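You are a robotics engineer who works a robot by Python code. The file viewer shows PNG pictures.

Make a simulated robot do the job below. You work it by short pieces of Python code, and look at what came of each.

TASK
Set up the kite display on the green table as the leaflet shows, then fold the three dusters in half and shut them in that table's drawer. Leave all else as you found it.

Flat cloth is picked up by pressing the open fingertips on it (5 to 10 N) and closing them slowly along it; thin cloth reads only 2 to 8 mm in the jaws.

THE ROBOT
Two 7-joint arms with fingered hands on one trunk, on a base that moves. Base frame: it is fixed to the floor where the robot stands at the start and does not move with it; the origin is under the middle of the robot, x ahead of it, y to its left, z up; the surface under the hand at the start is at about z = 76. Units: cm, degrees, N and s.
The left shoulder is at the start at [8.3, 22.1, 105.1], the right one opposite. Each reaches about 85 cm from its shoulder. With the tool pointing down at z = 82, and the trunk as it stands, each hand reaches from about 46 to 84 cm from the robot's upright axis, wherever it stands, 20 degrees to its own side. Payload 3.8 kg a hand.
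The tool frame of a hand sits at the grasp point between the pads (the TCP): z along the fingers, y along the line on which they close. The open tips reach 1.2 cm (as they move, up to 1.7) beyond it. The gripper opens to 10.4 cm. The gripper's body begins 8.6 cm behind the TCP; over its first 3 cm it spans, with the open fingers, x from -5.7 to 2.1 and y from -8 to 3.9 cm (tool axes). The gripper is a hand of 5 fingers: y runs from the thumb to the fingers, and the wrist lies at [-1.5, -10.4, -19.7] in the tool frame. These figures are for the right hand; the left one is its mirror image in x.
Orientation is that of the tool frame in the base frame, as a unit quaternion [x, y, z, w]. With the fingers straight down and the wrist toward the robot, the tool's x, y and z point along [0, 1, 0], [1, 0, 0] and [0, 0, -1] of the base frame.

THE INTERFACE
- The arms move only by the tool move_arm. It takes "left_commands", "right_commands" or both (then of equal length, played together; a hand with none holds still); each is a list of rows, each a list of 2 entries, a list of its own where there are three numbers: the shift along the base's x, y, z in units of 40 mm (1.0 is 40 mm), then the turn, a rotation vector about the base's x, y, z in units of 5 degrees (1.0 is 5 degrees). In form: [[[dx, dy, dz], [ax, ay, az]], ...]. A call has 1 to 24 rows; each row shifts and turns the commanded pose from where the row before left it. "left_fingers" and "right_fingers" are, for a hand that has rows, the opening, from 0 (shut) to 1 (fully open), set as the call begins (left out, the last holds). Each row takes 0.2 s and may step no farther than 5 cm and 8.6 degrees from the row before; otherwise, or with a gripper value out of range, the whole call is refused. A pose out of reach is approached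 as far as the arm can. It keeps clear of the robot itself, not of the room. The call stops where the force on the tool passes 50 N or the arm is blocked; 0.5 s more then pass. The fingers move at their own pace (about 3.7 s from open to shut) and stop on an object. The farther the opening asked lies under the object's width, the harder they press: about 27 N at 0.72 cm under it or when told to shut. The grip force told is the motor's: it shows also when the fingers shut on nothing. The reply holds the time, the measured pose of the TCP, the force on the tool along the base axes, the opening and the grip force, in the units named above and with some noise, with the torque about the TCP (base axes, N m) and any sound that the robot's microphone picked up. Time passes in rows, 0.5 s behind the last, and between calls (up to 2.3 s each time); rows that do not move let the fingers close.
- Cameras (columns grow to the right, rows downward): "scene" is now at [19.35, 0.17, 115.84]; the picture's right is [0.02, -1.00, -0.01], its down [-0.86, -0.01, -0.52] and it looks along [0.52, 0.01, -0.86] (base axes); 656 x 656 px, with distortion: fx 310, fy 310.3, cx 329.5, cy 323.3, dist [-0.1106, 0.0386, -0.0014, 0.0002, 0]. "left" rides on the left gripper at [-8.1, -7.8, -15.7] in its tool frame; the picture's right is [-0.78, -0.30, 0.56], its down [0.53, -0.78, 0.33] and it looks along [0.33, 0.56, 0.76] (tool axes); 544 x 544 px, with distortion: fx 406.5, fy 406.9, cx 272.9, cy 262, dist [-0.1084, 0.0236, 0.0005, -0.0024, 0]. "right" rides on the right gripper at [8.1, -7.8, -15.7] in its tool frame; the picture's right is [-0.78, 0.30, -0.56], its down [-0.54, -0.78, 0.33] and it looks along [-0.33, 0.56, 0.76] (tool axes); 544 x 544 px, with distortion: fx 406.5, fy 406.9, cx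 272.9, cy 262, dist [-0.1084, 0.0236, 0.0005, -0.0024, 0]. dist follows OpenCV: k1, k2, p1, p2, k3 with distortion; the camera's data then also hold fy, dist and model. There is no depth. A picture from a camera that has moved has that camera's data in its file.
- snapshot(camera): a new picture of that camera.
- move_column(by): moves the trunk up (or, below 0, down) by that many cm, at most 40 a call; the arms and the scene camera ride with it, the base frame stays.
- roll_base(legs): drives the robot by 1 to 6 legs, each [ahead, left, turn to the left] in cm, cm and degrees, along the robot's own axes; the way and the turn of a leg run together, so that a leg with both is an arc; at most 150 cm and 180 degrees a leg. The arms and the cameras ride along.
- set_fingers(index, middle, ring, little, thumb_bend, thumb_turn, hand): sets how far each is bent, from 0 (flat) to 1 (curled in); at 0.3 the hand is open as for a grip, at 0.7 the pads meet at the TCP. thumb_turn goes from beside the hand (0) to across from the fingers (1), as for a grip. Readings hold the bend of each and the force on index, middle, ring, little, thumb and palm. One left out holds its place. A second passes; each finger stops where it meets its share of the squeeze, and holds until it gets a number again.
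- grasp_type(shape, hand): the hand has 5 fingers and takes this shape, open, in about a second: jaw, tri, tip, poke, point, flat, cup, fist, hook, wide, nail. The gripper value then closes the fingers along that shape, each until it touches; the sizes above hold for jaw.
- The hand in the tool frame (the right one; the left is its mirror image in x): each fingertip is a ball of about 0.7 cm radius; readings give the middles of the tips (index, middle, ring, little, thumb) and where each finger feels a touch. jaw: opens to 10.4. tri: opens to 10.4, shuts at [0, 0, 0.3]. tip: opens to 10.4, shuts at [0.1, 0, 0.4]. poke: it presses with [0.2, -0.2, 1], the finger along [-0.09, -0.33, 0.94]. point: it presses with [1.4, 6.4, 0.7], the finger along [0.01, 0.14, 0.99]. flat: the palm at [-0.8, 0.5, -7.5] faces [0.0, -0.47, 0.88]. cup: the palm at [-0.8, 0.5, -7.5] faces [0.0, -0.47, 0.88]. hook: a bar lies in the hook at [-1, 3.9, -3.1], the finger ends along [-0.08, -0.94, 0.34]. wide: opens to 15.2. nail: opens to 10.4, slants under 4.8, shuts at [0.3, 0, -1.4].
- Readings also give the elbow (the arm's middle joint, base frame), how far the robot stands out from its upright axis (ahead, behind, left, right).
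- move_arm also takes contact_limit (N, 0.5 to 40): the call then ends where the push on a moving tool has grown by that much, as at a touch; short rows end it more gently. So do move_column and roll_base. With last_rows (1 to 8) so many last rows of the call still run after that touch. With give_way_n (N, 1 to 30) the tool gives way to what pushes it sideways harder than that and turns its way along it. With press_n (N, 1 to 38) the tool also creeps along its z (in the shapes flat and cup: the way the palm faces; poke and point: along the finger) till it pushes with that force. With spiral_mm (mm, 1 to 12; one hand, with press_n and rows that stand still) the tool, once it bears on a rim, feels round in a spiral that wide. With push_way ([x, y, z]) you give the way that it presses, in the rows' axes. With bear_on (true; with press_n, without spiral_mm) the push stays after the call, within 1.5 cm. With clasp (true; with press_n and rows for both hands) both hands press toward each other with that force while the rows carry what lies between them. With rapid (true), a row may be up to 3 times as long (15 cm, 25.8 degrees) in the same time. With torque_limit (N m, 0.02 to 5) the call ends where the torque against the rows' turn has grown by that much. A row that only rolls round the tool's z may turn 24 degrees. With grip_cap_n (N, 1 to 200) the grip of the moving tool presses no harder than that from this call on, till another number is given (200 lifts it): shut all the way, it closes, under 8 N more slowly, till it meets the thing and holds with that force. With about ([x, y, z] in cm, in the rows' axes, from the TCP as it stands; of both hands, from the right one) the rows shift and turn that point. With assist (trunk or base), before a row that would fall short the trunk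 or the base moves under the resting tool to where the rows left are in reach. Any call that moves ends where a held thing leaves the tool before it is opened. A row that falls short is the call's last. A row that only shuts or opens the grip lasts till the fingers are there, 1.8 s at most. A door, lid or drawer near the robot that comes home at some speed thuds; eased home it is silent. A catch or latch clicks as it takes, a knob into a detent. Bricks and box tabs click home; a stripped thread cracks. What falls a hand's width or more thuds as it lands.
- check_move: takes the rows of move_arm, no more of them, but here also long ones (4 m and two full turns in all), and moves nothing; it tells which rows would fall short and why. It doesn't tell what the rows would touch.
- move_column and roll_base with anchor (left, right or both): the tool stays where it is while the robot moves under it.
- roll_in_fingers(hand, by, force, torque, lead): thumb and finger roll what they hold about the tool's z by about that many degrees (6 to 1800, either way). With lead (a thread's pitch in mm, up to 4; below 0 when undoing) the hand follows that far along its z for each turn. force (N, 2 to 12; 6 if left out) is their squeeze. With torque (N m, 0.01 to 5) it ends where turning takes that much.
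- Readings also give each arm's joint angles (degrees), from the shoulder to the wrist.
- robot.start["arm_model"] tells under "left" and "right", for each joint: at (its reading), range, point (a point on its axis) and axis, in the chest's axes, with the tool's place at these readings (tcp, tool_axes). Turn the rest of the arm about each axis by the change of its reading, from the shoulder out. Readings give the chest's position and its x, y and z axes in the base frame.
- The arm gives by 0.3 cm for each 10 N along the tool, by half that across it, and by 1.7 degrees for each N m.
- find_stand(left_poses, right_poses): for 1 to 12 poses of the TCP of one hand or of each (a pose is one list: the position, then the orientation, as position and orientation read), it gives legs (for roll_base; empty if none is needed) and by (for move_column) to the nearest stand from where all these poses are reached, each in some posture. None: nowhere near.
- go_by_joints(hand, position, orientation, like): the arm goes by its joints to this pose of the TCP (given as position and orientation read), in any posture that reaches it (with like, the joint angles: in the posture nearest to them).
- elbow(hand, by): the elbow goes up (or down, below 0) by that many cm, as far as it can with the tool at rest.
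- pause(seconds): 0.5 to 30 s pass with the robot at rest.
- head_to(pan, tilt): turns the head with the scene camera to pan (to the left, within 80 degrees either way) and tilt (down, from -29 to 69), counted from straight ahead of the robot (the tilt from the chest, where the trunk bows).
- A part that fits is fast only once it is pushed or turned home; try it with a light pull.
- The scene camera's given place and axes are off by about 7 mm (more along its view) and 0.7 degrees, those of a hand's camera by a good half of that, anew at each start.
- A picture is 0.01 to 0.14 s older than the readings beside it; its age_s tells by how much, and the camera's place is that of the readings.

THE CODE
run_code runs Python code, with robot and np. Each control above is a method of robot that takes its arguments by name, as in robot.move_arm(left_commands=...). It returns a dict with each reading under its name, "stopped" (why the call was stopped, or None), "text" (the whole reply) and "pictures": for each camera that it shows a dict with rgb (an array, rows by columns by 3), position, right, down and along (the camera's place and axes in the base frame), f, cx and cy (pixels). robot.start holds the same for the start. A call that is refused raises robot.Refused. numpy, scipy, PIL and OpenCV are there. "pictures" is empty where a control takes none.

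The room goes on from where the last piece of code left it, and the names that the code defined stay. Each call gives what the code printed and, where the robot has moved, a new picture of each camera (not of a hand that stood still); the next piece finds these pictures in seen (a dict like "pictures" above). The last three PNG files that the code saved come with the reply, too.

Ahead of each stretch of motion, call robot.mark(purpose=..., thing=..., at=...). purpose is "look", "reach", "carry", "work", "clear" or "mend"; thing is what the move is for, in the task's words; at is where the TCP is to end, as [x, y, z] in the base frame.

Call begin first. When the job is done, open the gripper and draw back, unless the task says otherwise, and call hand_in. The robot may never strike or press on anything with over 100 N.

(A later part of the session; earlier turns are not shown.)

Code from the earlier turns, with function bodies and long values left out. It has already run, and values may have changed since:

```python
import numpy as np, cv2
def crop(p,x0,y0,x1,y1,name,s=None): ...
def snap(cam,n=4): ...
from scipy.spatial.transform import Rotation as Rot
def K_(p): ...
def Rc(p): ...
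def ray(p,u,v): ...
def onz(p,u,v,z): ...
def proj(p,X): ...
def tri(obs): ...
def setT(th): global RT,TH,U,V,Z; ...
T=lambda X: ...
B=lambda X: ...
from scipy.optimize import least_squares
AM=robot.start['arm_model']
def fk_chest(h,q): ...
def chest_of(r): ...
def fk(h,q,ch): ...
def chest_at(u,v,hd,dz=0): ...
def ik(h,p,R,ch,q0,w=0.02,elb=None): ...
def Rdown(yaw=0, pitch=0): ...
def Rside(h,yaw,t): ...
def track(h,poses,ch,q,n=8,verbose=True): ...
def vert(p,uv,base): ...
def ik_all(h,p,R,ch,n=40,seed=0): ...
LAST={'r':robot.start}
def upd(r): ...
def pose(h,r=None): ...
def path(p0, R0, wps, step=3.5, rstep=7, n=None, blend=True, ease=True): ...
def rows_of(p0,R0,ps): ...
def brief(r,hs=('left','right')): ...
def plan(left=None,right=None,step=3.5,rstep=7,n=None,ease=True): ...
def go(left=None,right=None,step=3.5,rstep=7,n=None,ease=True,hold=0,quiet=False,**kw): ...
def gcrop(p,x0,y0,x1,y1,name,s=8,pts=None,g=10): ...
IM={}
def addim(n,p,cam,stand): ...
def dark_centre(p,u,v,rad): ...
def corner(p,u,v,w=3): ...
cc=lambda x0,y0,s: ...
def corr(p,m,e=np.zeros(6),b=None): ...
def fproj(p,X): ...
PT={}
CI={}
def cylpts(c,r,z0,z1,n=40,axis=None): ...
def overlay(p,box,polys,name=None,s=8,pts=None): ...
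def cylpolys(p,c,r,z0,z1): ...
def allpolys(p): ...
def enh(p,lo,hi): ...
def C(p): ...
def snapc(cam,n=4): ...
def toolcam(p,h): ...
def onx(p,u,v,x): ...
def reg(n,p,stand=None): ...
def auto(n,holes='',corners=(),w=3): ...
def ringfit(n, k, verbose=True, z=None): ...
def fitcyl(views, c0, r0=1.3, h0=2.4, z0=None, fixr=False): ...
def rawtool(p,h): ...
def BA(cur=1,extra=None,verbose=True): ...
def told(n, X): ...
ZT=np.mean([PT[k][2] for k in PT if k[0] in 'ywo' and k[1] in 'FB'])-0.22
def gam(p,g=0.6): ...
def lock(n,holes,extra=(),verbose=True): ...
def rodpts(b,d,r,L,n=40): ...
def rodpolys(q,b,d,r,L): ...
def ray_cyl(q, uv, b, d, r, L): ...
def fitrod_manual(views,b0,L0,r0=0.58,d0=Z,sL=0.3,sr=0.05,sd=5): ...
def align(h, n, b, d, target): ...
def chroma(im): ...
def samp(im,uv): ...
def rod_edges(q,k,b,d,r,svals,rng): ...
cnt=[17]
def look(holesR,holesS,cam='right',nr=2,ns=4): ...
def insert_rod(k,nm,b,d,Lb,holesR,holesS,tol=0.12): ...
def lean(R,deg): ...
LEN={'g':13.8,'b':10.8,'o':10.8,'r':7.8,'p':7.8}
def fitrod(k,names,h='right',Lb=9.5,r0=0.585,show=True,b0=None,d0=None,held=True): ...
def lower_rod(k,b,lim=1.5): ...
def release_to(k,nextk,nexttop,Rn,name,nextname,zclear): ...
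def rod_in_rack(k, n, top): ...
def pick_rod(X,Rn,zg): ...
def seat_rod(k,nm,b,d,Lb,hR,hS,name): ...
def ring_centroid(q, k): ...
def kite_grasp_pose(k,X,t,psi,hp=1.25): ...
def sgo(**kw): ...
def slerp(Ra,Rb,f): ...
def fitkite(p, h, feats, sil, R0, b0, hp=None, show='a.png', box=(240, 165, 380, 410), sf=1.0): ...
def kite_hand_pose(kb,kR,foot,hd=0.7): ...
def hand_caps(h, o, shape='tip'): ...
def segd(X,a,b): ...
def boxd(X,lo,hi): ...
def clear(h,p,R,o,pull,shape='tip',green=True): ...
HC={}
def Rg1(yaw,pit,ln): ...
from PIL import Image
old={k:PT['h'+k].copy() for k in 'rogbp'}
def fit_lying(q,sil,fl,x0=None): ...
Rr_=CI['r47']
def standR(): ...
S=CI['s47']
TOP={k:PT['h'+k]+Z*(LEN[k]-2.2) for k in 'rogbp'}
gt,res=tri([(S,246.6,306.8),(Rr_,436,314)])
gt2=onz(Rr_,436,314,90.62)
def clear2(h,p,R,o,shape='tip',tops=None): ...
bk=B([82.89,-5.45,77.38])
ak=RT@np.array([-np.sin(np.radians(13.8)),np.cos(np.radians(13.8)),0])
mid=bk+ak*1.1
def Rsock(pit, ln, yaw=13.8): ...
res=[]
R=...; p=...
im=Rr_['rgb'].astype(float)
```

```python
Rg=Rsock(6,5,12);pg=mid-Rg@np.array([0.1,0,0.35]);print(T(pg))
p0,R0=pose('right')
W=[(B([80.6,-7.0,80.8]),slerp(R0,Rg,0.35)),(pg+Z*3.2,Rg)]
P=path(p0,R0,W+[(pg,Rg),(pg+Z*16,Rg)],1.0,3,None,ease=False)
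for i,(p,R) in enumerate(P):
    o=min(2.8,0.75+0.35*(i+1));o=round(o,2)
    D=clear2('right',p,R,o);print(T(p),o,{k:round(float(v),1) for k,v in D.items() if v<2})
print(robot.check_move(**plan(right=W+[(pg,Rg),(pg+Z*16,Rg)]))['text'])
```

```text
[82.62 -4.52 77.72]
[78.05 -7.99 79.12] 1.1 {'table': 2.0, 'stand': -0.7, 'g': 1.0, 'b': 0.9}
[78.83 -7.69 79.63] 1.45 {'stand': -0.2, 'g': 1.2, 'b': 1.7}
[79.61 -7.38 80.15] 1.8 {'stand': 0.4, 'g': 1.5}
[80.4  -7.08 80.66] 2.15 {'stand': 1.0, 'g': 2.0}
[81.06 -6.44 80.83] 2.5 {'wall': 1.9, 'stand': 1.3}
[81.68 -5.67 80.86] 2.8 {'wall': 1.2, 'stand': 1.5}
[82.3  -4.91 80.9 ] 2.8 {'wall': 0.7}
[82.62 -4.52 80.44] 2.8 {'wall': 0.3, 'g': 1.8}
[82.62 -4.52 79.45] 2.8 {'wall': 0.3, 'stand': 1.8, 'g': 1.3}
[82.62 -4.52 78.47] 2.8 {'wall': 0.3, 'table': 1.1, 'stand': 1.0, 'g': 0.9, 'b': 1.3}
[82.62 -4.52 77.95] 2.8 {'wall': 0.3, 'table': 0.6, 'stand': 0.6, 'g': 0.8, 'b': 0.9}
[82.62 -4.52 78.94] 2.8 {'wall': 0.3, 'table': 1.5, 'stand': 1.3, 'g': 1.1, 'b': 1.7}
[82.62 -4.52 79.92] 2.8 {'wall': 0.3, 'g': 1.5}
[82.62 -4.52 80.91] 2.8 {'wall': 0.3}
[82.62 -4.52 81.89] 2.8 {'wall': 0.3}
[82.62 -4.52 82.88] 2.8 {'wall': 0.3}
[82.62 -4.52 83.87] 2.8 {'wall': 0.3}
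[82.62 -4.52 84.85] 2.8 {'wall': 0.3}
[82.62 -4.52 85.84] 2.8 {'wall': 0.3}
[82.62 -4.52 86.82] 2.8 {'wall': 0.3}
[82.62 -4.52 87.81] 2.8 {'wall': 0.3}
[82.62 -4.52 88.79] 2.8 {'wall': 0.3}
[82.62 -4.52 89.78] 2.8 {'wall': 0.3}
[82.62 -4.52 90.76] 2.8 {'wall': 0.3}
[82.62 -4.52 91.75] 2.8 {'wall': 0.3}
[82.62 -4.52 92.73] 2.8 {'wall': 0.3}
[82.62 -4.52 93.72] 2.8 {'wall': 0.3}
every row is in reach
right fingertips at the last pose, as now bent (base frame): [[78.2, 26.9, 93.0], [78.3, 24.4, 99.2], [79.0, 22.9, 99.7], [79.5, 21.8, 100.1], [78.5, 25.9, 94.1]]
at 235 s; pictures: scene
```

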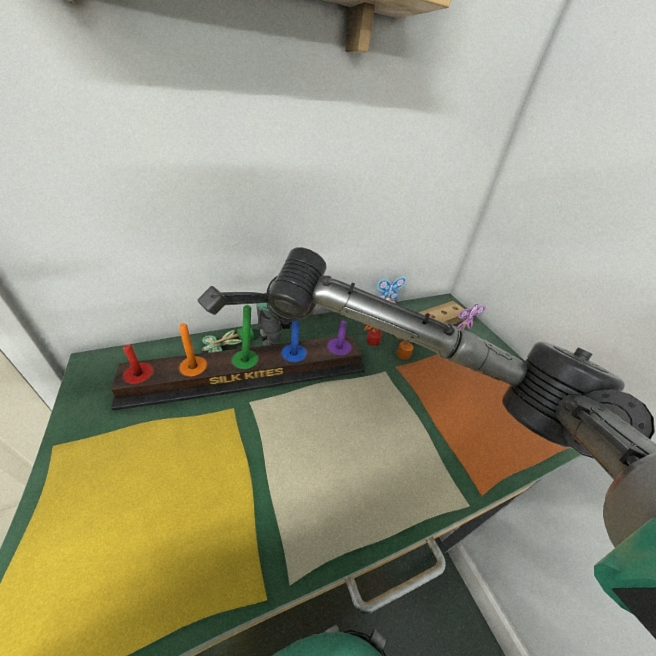

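```python
def upright(R,a_tool,psi):
    # hand orientation with the held axis vertical and the fingers heading psi (table frame)
    a=a_tool/np.linalg.norm(a_tool);f=np.array([0,0,1.])-a*a[2];f/=np.linalg.norm(f)
    d=RT@np.array([np.cos(np.radians(psi)),np.sin(np.radians(psi)),0])
    return np.c_[d,np.cross(Z,d),Z]@np.c_[f,np.cross(a,f),a].T
at=Rg.T@ak;print(at)
ch=chest_of(LAST['r']);qr=np.array(LAST['r']['right_joint angles']);ql=np.array(LAST['r']['left_joint angles'])
print(AM['right']['range'],AM['left']['range'],ql)
for pos in [(60,0,88),(64,-3,88),(58,3,88)]:
  for psi in [80,95,110]:
    Rh=upright(Rg,at,psi)
    print(pos,psi)
    q=track('right',[('lift',pg+Z*16,Rg)],ch,qr,verbose=False)
    q=track('right',[('mid',B([68,-3,95]),slerp(Rg,Rh,.5))],ch,q,verbose=False)
    q=track('right',[('  R',B(pos),Rh)],ch,q)
    yl=psi+17-180
    q=track('left',[('  L',B(pos)+Z*6.7,Rdown(yl)),('  Lplace',TOP['g']+Z*8,Rdown(-3))],ch,ql)
```

```text
[ 1.   -0.03  0.08]
[[-66.0, 170.0], [-23.0, 147.0], [-147.0, 147.0], [2.0, 144.0], [-164.0, 164.0], [-115.0, 115.0], [-172.0, 172.0]] [[-66.0, 170.0], [-23.0, 147.0], [-147.0, 147.0], [2.0, 144.0], [-164.0, 164.0], [-115.0, 115.0], [-172.0, 172.0]] [ 126.2   87.7 -100.9  133.    71.9  -70.    45.8]
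(60, 0, 88) 80
  R [ -8.  45. -15. 136.  39.  -2.  87.] 0.0 elb [ 21. -39.  85.] wr [ 46. -17.  85.]
  L [117.  33. -88. 108. 110. -58. -12.] 0.0 elb [ 48.  41. 111.] wr [ 60.  11. 114.]
  Lplace [ 134.    6. -102.   82.   85.  -73.   73.] 0.0 elb [ 49.  28. 119.] wr [ 63.  -2. 118.]
(60, 0, 88) 95
  R [ -2.  39.  -8. 128. 112. -27.  19.] 0.0 elb [ 22. -36.  82.] wr [ 51. -20.  85.]
  L [120.  34. -90. 114.  99. -56.  10.] 0.0 elb [ 47.  41. 112.] wr [ 57.  10. 114.]
  Lplace [ 132.    6. -100.   82.   82.  -75.   73.] 0.0 elb [ 49.  28. 118.] wr [ 63.  -2. 118.]
(60, 0, 88) 110
  R [  9.  38. -10. 117. 120. -46.  16.] 0.0 elb [ 27. -35.  82.] wr [ 57. -22.  85.]
  L [123.  34. -92. 118.  88. -58.  33.] 0.0 elb [ 47.  41. 114.] wr [ 55.   9. 114.]
  Lplace [130.   6. -98.  82.  81. -76.  73.] 0.0 elb [ 50.  28. 118.] wr [ 63.  -2. 118.]
(64, -3, 88) 80
  R [  0.  55. -17. 129.  51.   3.  86.] 0.0 elb [ 25. -42.  88.] wr [ 50. -20.  85.]
  L [115.  24. -87.  96. 110. -60. -16.] 0.0 elb [ 50.  37. 110.] wr [ 64.   8. 114.]
  Lplace [ 134.    6. -102.   82.   84.  -73.   73.] 0.0 elb [ 49.  28. 119.] wr [ 63.  -2. 118.]
(64, -3, 88) 95
  R [  4.  38.  -6. 120. 116. -33.  18.] 0.0 elb [ 25. -36.  82.] wr [ 55. -23.  85.]
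  L [118.  26. -90. 102.  99. -57.   6.] 0.0 elb [ 49.  38. 112.] wr [ 61.   7. 114.]
  Lplace [132.   6. -99.  82.  82. -75.  73.] 0.0 elb [ 49.  28. 118.] wr [ 63.  -2. 118.]
(64, -3, 88) 110
  R [ 16.  37.  -9. 108. 123. -52.  15.] 0.0 elb [ 30. -35.  82.] wr [ 61. -25.  85.]
  L [121.  26. -92. 107.  89. -58.  29.] 0.0 elb [ 49.  38. 113.] wr [ 59.   6. 114.]
  Lplace [130.   6. -98.  82.  80. -76.  73.] 0.0 elb [ 50.  28. 118.] wr [ 63.  -2. 118.]
(58, 3, 88) 80
  R [-10.  38. -18. 138.  30.  -6.  88.] 0.0 elb [ 19. -36.  83.] wr [ 44. -14.  85.]
  L [119.  40. -89. 115. 111. -58. -12.] 0.0 elb [ 46.  44. 111.] wr [ 58.  14. 114.]
  Lplace [ 134.    6. -102.   82.   85.  -73.   73.] 0.0 elb [ 49.  27. 119.] wr [ 63.  -2. 118.]
(58, 3, 88) 95
  R [ -2.  40. -15. 131. 106. -20.  22.] 0.0 elb [ 23. -37.  83.] wr [ 49. -17.  85.]
  L [122.  41. -91. 121. 100. -56.  10.] 0.0 elb [ 45.  44. 112.] wr [ 55.  13. 114.]
  Lplace [ 132.    6. -100.   82.   83.  -74.   73.] 0.0 elb [ 49.  28. 118.] wr [ 63.  -2. 118.]
(58, 3, 88) 110
  R [  8.  37. -14. 122. 116. -41.  18.] 0.0 elb [ 26. -35.  81.] wr [ 55. -19.  85.]
  L [125.  41. -92. 125.  89. -58.  33.] 0.0 elb [ 45.  44. 113.] wr [ 53.  12. 114.]
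  Lplace [130.   6. -98.  82.  81. -76.  73.] 0.0 elb [ 50.  28. 118.] wr [ 63.  -2. 118.]
at 235 s; pictures: none, as the robot has not moved
```

```python
robot.mark(purpose='mend',thing='green kite',at=[float(x) for x in pg])
r=sgo(right=W,n=9,right_fingers=0.40,grip_cap_n=4,contact_limit=6)
print(r['right_fingertips'])
nm=look('gb','rogp')
Rr_=CI[nm[0]]
tips=np.array(r['right_fingertips'])[[0,4]];p,R=pose('right')
overlay(gam(Rr_,0.7),(60,150,400,420),rodpolys(Rr_,bk,ak,1.4,2.2),'r.png',4);
```

```text
t 238.6 stopped: None
  * right joints allow a turn about the tool's z of [120.0, -100.0]
  right T [82.22 -4.48 80.68] F(T) [-0.13 -0.06 -0.3 ] M [0.02, -0.02, -0.01] w 4.35 g 0.0 ff [0.1, 0.0, 0.0, 0.0, 0.1, 0.0] 
     q [72.1, 38.1, -57.2, 94.7, 42.0, -65.7, 41.3] elb [ 47.84 -33.02  93.51]
[[0.04, 2.82, 0.44], [-0.87, -0.41, -4.6], [-2.47, -0.69, -5.61], [-3.62, -0.77, -6.17], [-0.04, -2.87, 0.25]]
ring g not found
ring b not found
Traceback (most recent call last):
  File "code42", line 7, in look
    reg(a,snapc(cam,nr));reg(s,snapc('scene',ns));lock(a,holesR);lock(s,holesS);return [a,s]
                                                  ~~~~^^^^^^^^^^
  File "code37", line 9, in lock
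    s=least_squares(lambda e:np.r_[((fproj(corr(q,np.zeros(6),e),X)-uv)/0.3).ravel(),e/sg],np.zeros(6),loss='soft_l1')
  File "code37", line 9, in <lambda>
    s=least_squares(lambda e:np.r_[((fproj(corr(q,np.zeros(6),e),X)-uv)/0.3).ravel(),e/sg],np.zeros(6),loss='soft_l1')
                                     ~~~~~^^^^^^^^^^^^^^^^^^^^^^^^^
  File "code11", line 50, in fproj
    c=(np.atleast_2d(X)-p['position'])@np.array([p['right'],p['down'],p['along']]).T
       ~~~~~~~~~~~~~~~~^~~~~~~~~~~~~~
ValueError: operands could not be broadcast together with shapes (1,0) (3,)
at 239 s; pictures: scene, right
```

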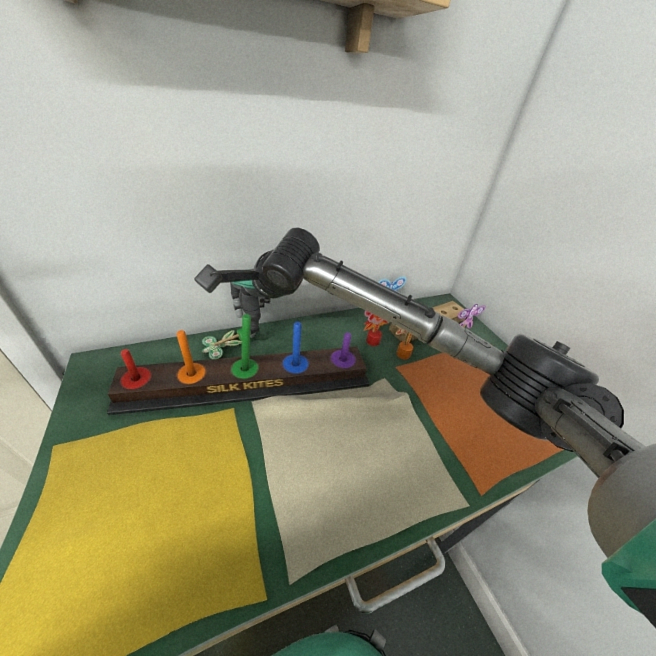

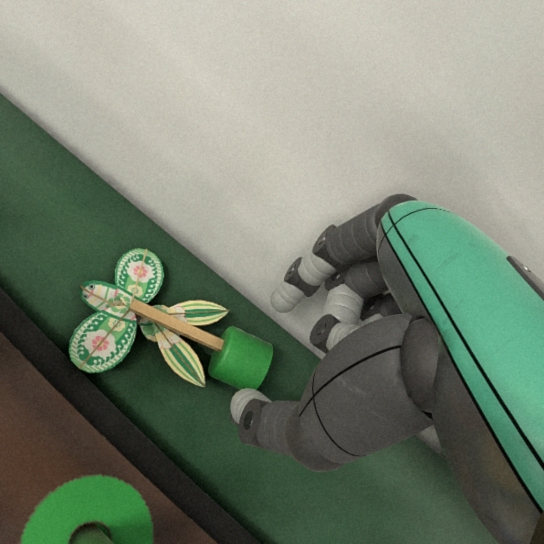

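```python
a=f'r{cnt[0]}';s=f's{cnt[0]}';S=CI[s]=C(IM[s]['p']);Rr_=CI[a]=C(IM[a]['p'])
px={'r':(135,379),'o':(191.5,374),'g':(244.7,369.5),'b':(295,364),'p':(343.5,358.5)}
for k in 'rogbp': PT['h'+k]=onz(S,*px[k],79.05)
for it in range(3):
  for k in 'rogbp':
    X,rr,n_=ring_centroid(S,k);PT['h'+k]=X
    if it==2: print(k,T(X),T(X-old[k]),round(rr,2),n_)
print(standR())
gcrop(S,100,300,440,430,'s.png',s=5,g=20,pts=fproj(S,np.array([PT['h'+k] for k in 'rogbp'])))
overlay(gam(Rr_,0.7),(170,270,330,440),rodpolys(Rr_,bk,ak,1.4,2.2),'r.png',7);
```

```text
r [74.35 14.09 79.05] [-2.42  0.13 -0.  ] 2.22 67
o [73.32  5.66 79.05] [-3.49  0.19 -0.  ] 2.23 66
g [72.29 -2.74 79.05] [-4.54  0.25 -0.  ] 2.22 67
b [ 71.28 -11.14  79.05] [-5.59  0.33 -0.  ] 2.21 63
p [ 70.27 -19.57  79.05] [-6.63  0.37 -0.  ] 2.23 66
-6.910329294218613
at 239 s; pictures: s.png, r.png
```

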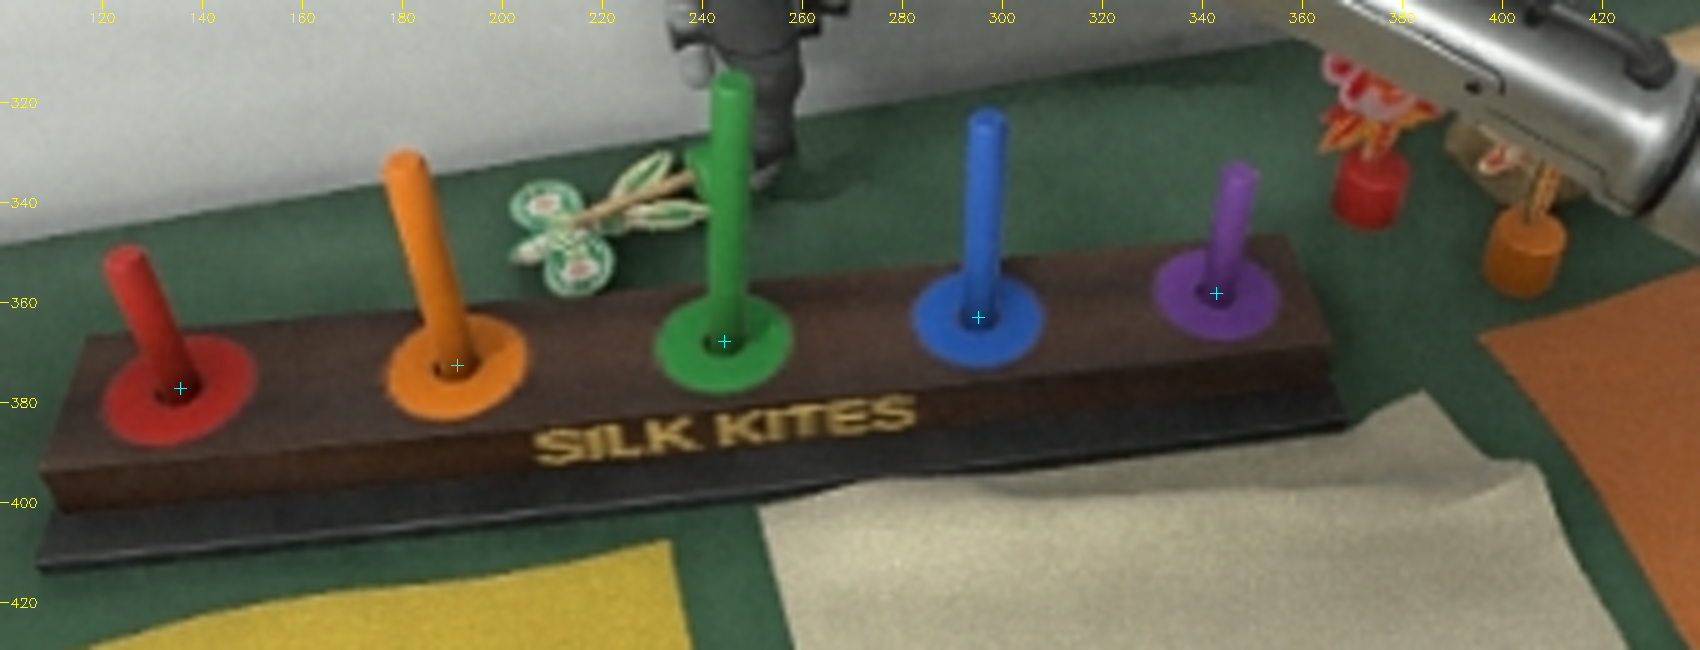

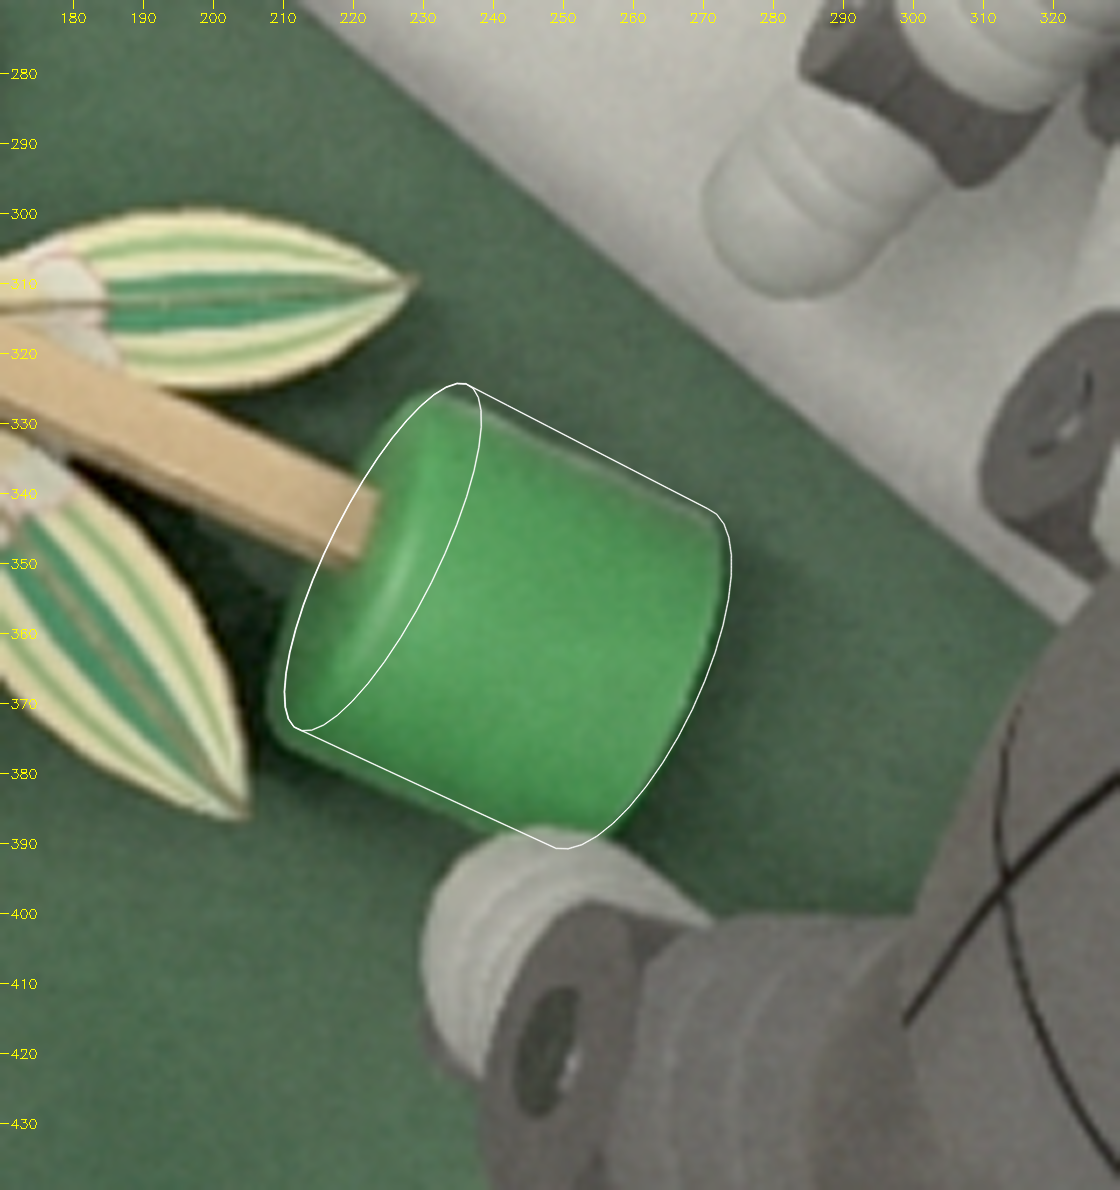

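```python
c=cc(170,270,7)
sil=[c(*p) for p in [(430,391),(520,425),(620,470),(700,508),(722,560),(710,650),(675,750),(640,810),(440,815),(360,780),(290,745),(267,700),(285,620),(370,460)]]
def fitsock(q,sil,x0,zc=77.35):
    def un(x): return B([x[0],x[1],zc]),RT@np.array([-np.sin(np.radians(x[2])),np.cos(np.radians(x[2])),0])
    s=least_squares(lambda x:ray_cyl(q,sil,*un(x),1.4,2.2)/0.03,x0,loss='soft_l1');print(s.x,s.fun.round(1));return un(s.x)
bk,ak=fitsock(Rr_,sil,[82.9,-5.45,13.8]);mid=bk+ak*1.1;print(T(mid))
p,R=pose('right');tips=p+np.array(LAST['r']['right_fingertips'])[[0,4]]@R.T
def sph(q,X,r):
    w=X-q['position'];w/=np.linalg.norm(w);e1=np.cross(w,Z);e1/=np.linalg.norm(e1);e2=np.cross(w,e1);a=np.linspace(0,2*np.pi,30)
    return X+r*(np.cos(a)[:,None]*e1+np.sin(a)[:,None]*e2)
overlay(gam(Rr_,0.7),(170,270,330,440),rodpolys(Rr_,bk,ak,1.4,2.2)+[sph(Rr_,t,0.7) for t in tips],'r.png',7)
TOP={k:PT['h'+k]+Z*(LEN[k]-2.2) for k in 'rogbp'}
Rg=Rsock(4,3,13.5);pg=mid+Z*0.03-Rg@np.array([0.0,0,0.35]);print(T(pg),{k:round(float(v),1) for k,v in clear2('right',pg,Rg,2.85).items()})
Rg=R;pg=mid+Z*0.03-Rg@np.array([0.0,0,0.35]);print(T(pg),{k:round(float(v),1) for k,v in clear2('right',pg,Rg,2.85).items()})
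```

```text
[82.86 -5.42 17.22] [ 1.3  0.8  0.8  0.3  0.3 -0.2  0.6  1.4  1.6  0.8 -0.4  2.7  1.8 -0.9]
[82.54 -4.37 77.35]
[82.52 -4.4  77.73] {'wall': 0.1, 'table': 0.4, 'stand': 2.5, 'r': 13.7, 'o': 5.6, 'g': 1.8, 'b': 2.6, 'p': 9.4}
[82.51 -4.41 77.73] {'wall': 0.4, 'table': 0.3, 'stand': 2.4, 'r': 14.0, 'o': 5.7, 'g': 1.6, 'b': 2.0, 'p': 8.8}
at 239 s; pictures: r.png
```

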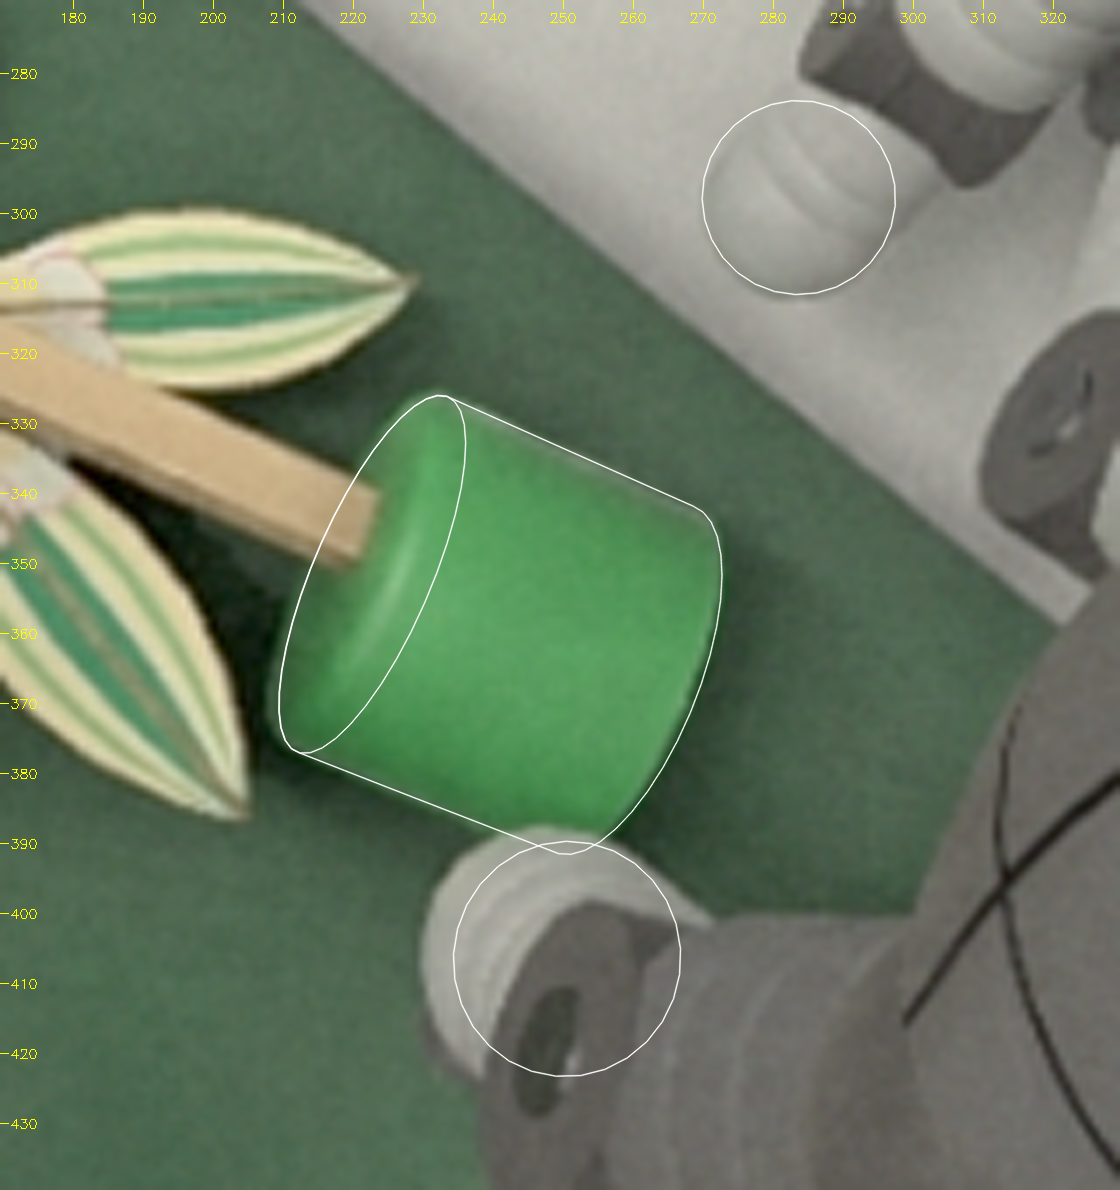

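```python
r=sgo(right=[(pg,Rg)],n=5,contact_limit=3)
if not r['stopped']:
    q=snapc('right',2);reg('rg1',q)
    r=upd(robot.move_arm(right_commands=[[[0,0,0],[0,0,0]]]*4,right_fingers=0.2,grip_cap_n=4));brief(r,['right']);print(r['right_fingertips'])
    q=snapc('right',2);reg('rg2',q)
    p,R=pose('right');tips=p+np.array(LAST['r']['right_fingertips'])[[0,4]]@R.T
    a1=overlay(gam(CI['rg1'],0.7),(200,270,340,430),rodpolys(CI['rg1'],bk,ak,1.4,2.2),None,6)
    a2=overlay(gam(CI['rg2'],0.7),(200,270,340,430),rodpolys(CI['rg2'],bk,ak,1.4,2.2)+[sph(CI['rg2'],t,0.7) for t in tips],None,6)
    Image.fromarray(np.hstack([a1,a2])).save('r.png')
```

```text
t 240.4 stopped: None
  * right joints allow a turn about the tool's z of [120.0, -100.0]
  right T [82.57 -4.39 77.73] F(T) [-0.19  0.07 -0.1 ] M [0.0, -0.03, -0.02] w 4.35 g 0.1 ff [0.1, 0.0, 0.0, 0.1, 0.0, 0.1] 
     q [69.7, 37.2, -58.1, 92.3, 39.7, -62.4, 41.3] elb [ 47.46 -32.55  92.41]
t 242.1 stopped: None
  * left_mean force [-0.72, 0.29, 0.08]
  * right_mean force [-0.15, -0.02, -0.06]
  * right_touch [[0.04, 1.29, 0.3], None, None, None, [0.0, -1.45, 0.28]]
  * right joints allow a turn about the tool's z of [120.0, -100.0]
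  right T [82.57 -4.38 77.76] F(T) [-0.19  0.07  0.1 ] M [0.0, -0.02, -0.02] w 2.26 g 4.4 ff [3.4, 0.1, 0.0, 0.0, 3.3, 0.0] 
     q [69.7, 37.2, -58.1, 92.4, 39.7, -62.4, 41.3] elb [ 47.46 -32.55  92.41]
[[0.0, 1.8, 0.35], [-0.8, -0.29, -5.24], [-2.52, -0.7, -6.11], [-3.63, -0.69, -6.66], [0.07, -2.09, 0.26]]
at 242 s; pictures: scene, right, r.png
```

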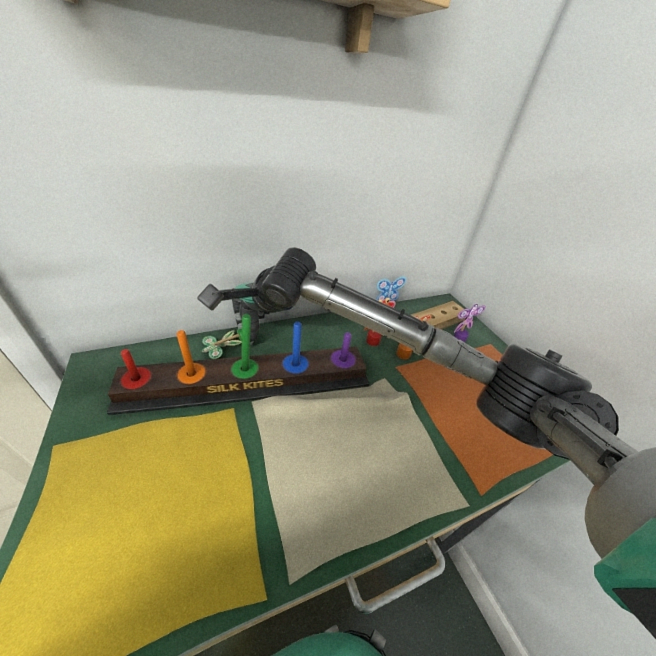

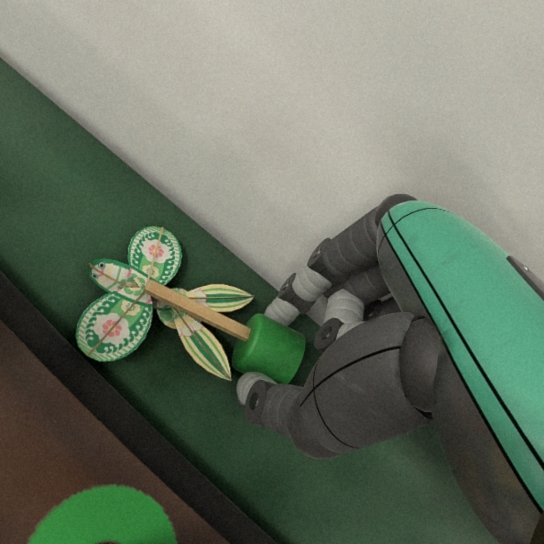

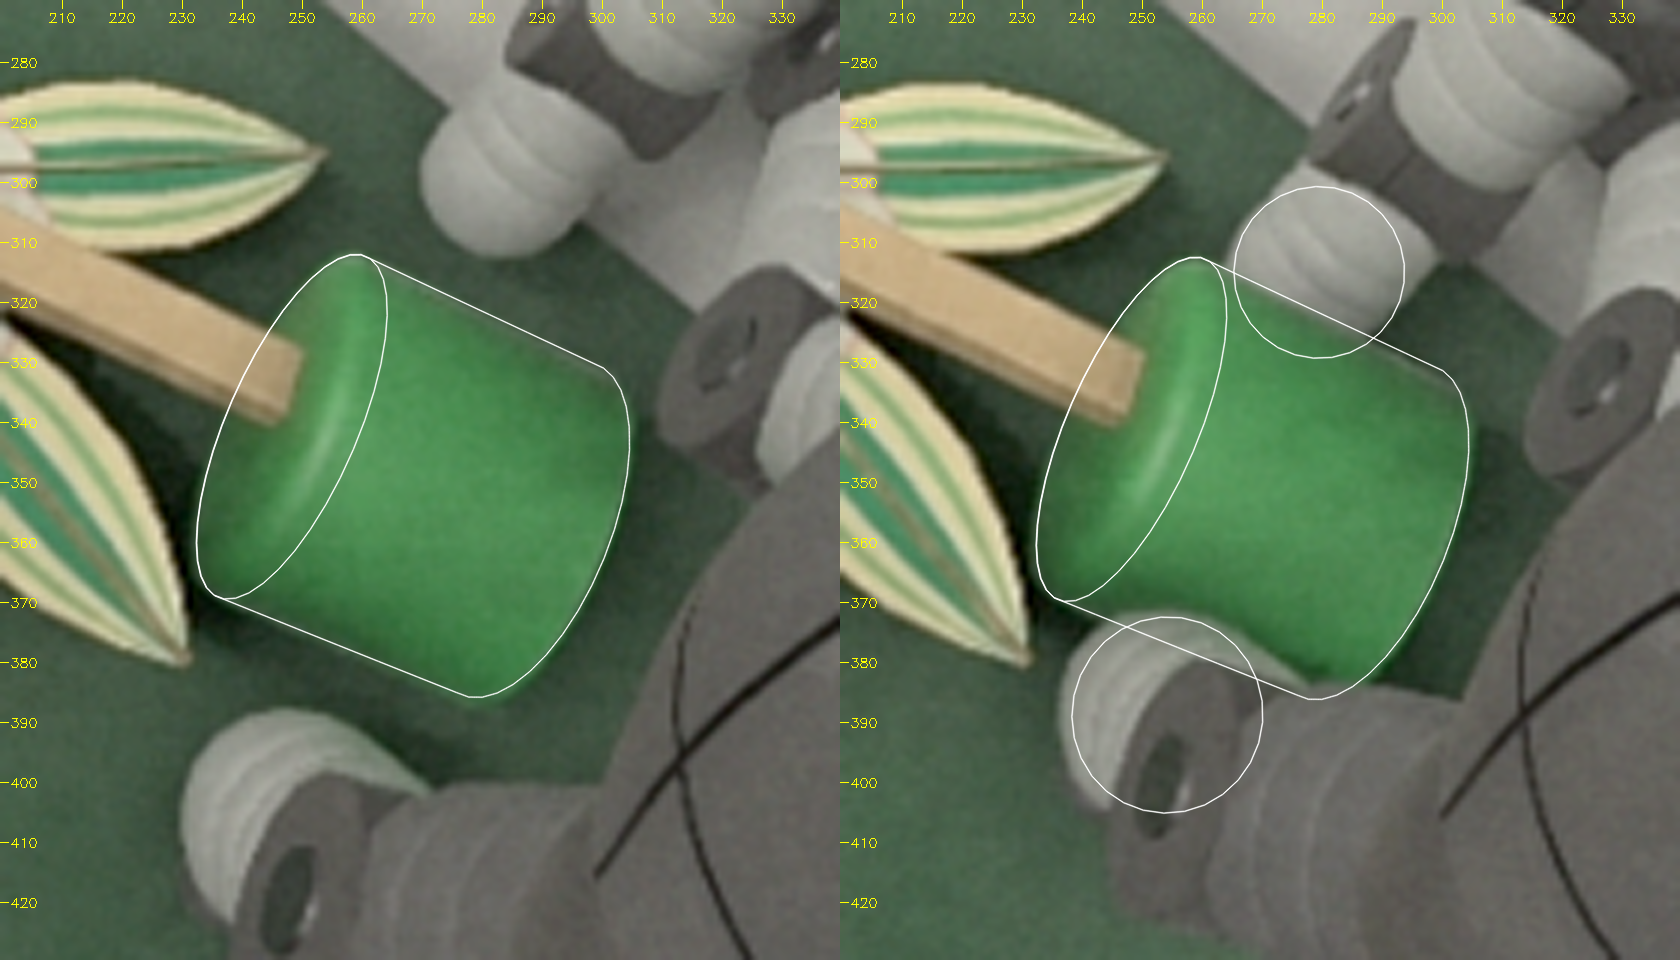

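```python
p,R=pose('right')
r=sgo(right=[(p+Z*3.0-U*0.3,R)],n=5)
print(r['right_fingertips'])
reg('rg3',snapc('right',2))
Image.fromarray(np.hstack([gcrop(gam(CI[n],0.7),60,200,340,430,None,3,g=20) for n in ['rg2','rg3']])).save('r.png')
```

```text
t 243.4 stopped: None
  * right_touch [[0.1, 1.35, 0.38], None, None, None, [0.02, -1.5, 0.32]]
  * right joints allow a turn about the tool's z of [120.0, -100.0]
  right T [82.21 -4.34 80.71] F(T) [-0.22 -0.02 -0.4 ] M [0.02, -0.04, -0.02] w 2.26 g 4.6 ff [3.3, 0.0, 0.1, 0.1, 3.3, 0.1] 
     q [72.5, 38.1, -57.8, 94.6, 42.0, -65.5, 41.7] elb [ 47.87 -32.94  93.62]
[[0.0, 1.8, 0.35], [-0.81, -0.47, -5.39], [-2.43, -0.59, -6.07], [-3.58, -0.57, -6.7], [0.07, -2.09, 0.26]]
at 243 s; pictures: scene, right, r.png
```

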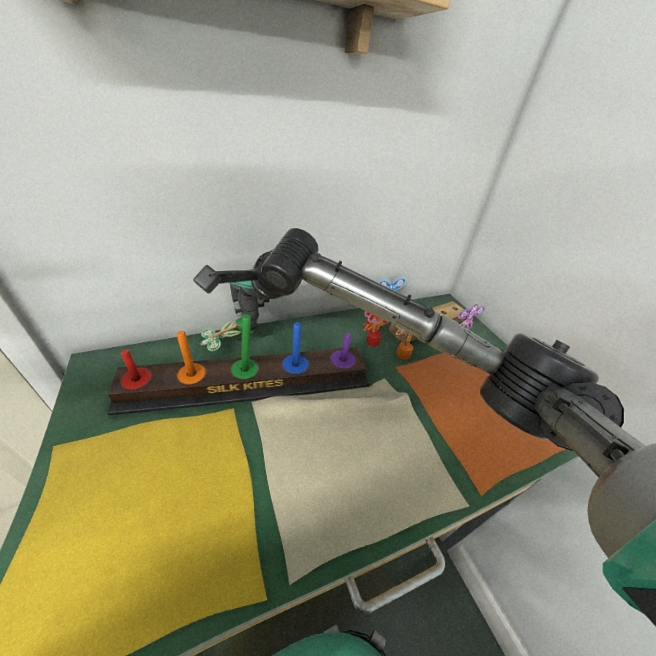

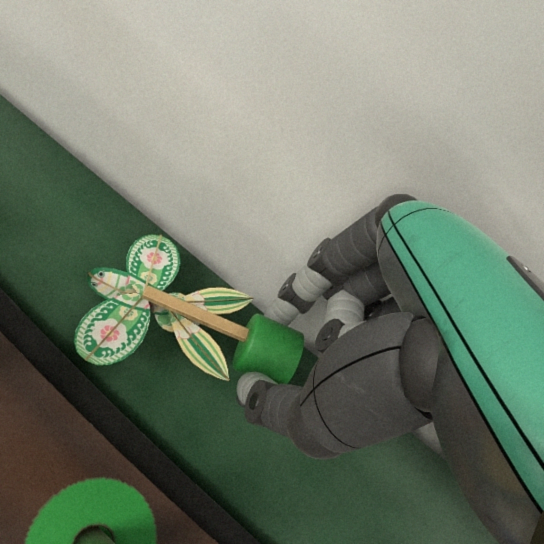

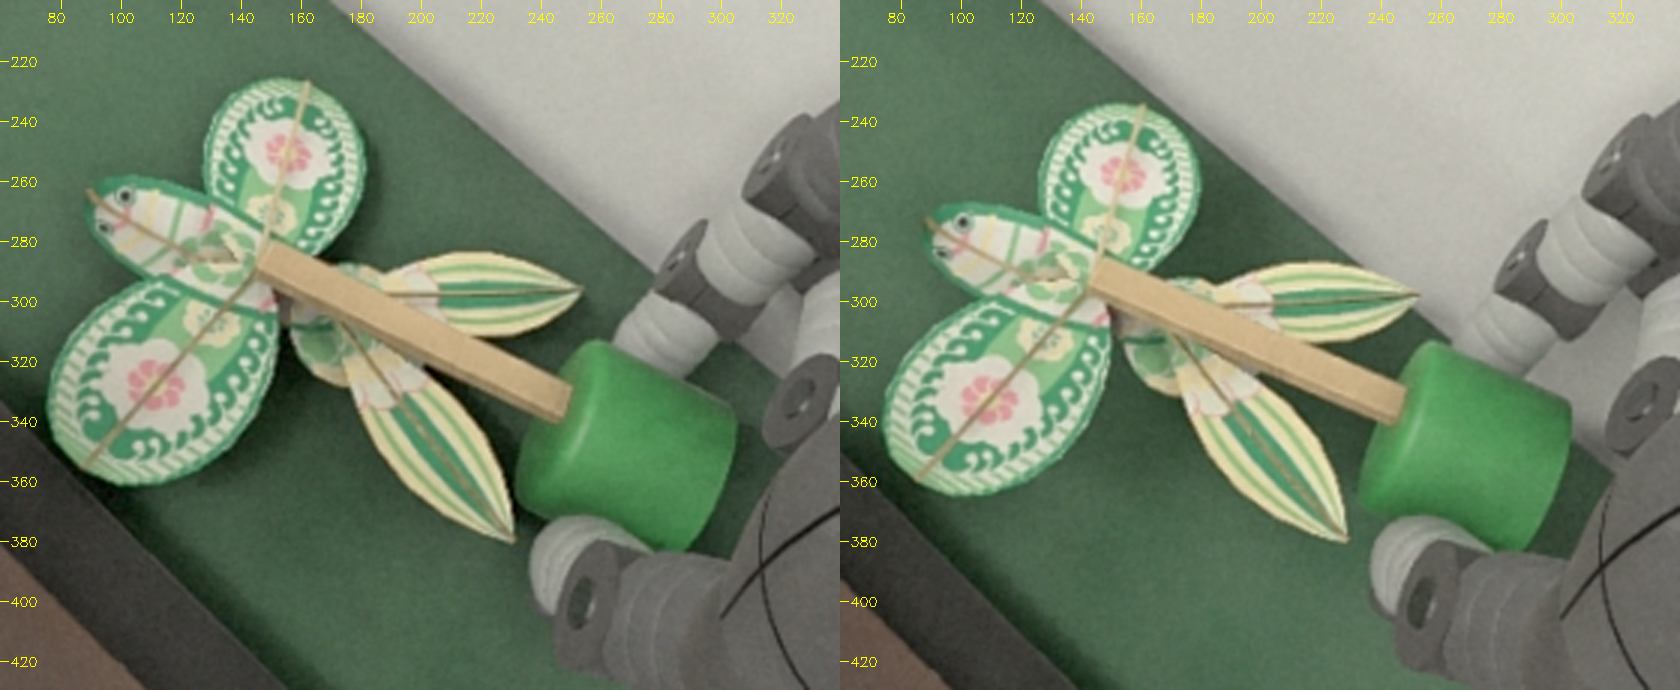

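```python
p0,R0=pose('right')
at=R0.T@(ak-Z*0.06);at/=np.linalg.norm(at)
Rh=upright(R0,at,102);ph=B([60,-1,89])
W=[(B([81.5,-4,90]),slerp(R0,Rh,0.12)),(B([77,-3,96.5]),slerp(R0,Rh,0.42)),(B([67,-2,96.5]),slerp(R0,Rh,0.8)),(ph,Rh)]
P=path(p0,R0,W,2.5,5.5)
q=np.array(LAST['r']['right_joint angles'])
for p,R in P:
    D=clear2('right',p,R,2.0);q,e=ik('right',p,R,ch,q)
    K=T(p+np.array([[0,0,0.3]])@R.T+np.outer([-1.1,0,3,6,9],R@at))
    dk=min((segd(K,T(PT['h'+k]),T(TOP[k]))-0.585-np.array([1.4,1.4,2.3,3.7,1.5])).min() for k in 'rogbp')
    print(T(p).round(1),{k:round(float(v),1) for k,v in D.items() if v<3.5},'kite',round(dk,1),q.round(0),T(fk('right',q,ch)[2][3]).round(0))
print(len(P),robot.check_move(**plan(right=W,step=2.5,rstep=5.5))['text'])
```

```text
[82.1 -4.3 81.9] {'wall': 0.7} kite 3.9 [ 73.  39. -57.  95.  44. -66.  41.] [ 48. -33.  94.]
[81.9 -4.2 84.3] {'wall': 0.8} kite 3.7 [ 74.  39. -55.  96.  48. -67.  41.] [ 48. -33.  95.]
[81.7 -4.1 86.8] {'wall': 0.9} kite 3.5 [ 76.  40. -52.  96.  52. -69.  41.] [ 48. -34.  95.]
[81.6 -4.  89.2] {'wall': 1.0} kite 3.5 [ 77.  40. -50.  96.  55. -70.  41.] [ 48. -34.  96.]
[80.9 -3.9 90.8] {'wall': 1.4} kite 3.8 [ 76.  41. -48.  97.  59. -70.  41.] [ 48. -34.  96.]
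[80.1 -3.7 92. ] {'wall': 2.1} kite 3.9 [ 75.  42. -45.  98.  64. -69.  42.] [ 48. -35.  96.]
[79.2 -3.5 93.3] {'wall': 2.8} kite 4.1 [ 73.  43. -42.  99.  68. -68.  43.] [ 47. -35.  95.]
[78.4 -3.3 94.5] {} kite 4.7 [ 72.  44. -40. 100.  72. -67.  45.] [ 46. -36.  95.]
[77.5 -3.1 95.8] {} kite 5.0 [ 70.  45. -37. 101.  76. -65.  46.] [ 46. -36.  95.]
[76.4 -2.9 96.5] {} kite 4.6 [ 67.  46. -34. 103.  79. -63.  47.] [ 45. -37.  94.]
[74.9 -2.8 96.5] {} kite 3.7 [ 62.  48. -32. 106.  83. -60.  49.] [ 43. -38.  93.]
[73.4 -2.6 96.5] {} kite 3.0 [ 57.  50. -29. 109.  86. -56.  50.] [ 42. -39.  92.]
[71.9 -2.5 96.5] {} kite 2.8 [ 52.  52. -26. 112.  90. -53.  50.] [ 40. -39.  92.]
[70.4 -2.3 96.5] {} kite 3.1 [ 46.  53. -22. 115.  93. -49.  50.] [ 39. -40.  91.]
[68.9 -2.2 96.5] {} kite 3.8 [ 40.  53. -19. 117.  97. -45.  50.] [ 37. -40.  90.]
[67.4 -2.  96.5] {} kite 4.8 [ 33.  53. -15. 120. 100. -42.  48.] [ 35. -40.  89.]
[65.8 -1.8 95.2] {'b': 3.0} kite 5.4 [ 25.  52. -12. 122. 103. -39.  45.] [ 33. -40.  88.]
[64.1 -1.6 93.4] {'b': 2.3} kite 6.5 [ 17.  49.  -9. 123. 107. -37.  39.] [ 30. -39.  86.]
[62.5 -1.4 91.6] {'b': 3.5} kite 8.0 [ 10.  44.  -7. 124. 110. -37.  33.] [ 28. -38.  84.]
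[60.8 -1.1 89.9] {} kite 8.6 [  4.  39.  -6. 124. 113. -38.  27.] [ 25. -36.  82.]
[60. -1. 89.] {} kite 9.0 [  1.  37.  -5. 124. 115. -39.  24.] [ 24. -35.  82.]
21 every row is in reach
right fingertips at the last pose, as now bent (base frame): [[57.5, 22.4, 88.9], [58.7, 16.4, 87.5], [58.7, 15.9, 85.8], [58.9, 15.4, 84.6], [54.4, 20.2, 89.3]]
at 243 s; pictures: scene
```

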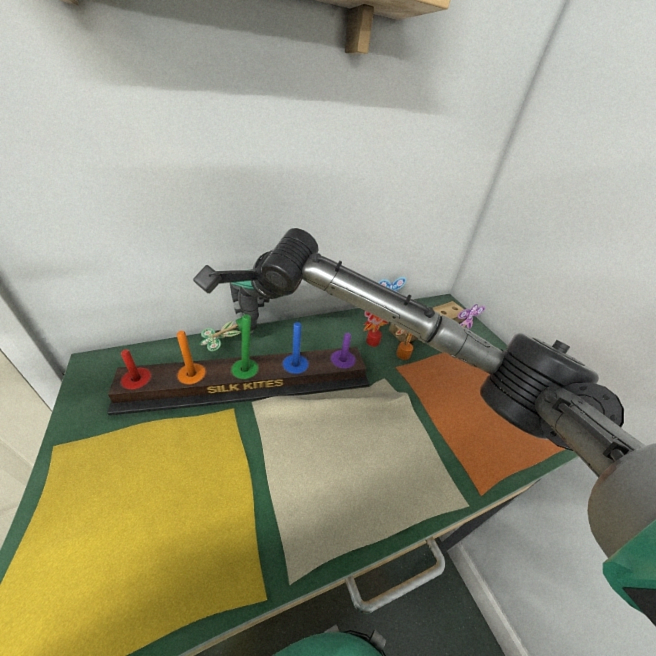

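```python
robot.mark(purpose='mend',thing='green kite',at=[float(x) for x in ph])
r=sgo(right=W,step=2.5,rstep=5.5)
print(r['right_fingertips'])
reg('rh1',snapc('right',3));reg('sh1',snapc('scene',5))
gcrop(gam(CI['rh1'],0.8),60,200,340,430,'r.png',5,g=10);
```

```text
t 248.6 stopped: None
  * right_touch [[-0.02, 1.25, 0.4], None, None, None, [-0.03, -1.5, 0.26]]
  * right joints allow a turn about the tool's z of [170.0, -180.0]
  right T [60.07 -1.04 88.99] F(T) [-0.01 -0.85  0.2 ] M [0.01, 0.01, 0.02] w 2.26 g 3.7 ff [3.2, 0.0, 0.1, 0.0, 3.3, 0.0] 
     q [1.8, 39.0, -6.4, 123.8, 117.6, -37.0, 22.1] elb [ 24.19 -36.29  82.3 ]
[[0.0, 1.8, 0.35], [-0.81, -0.47, -5.39], [-2.43, -0.59, -6.07], [-3.58, -0.57, -6.7], [0.07, -2.09, 0.26]]
at 249 s; pictures: scene, right, r.png
```

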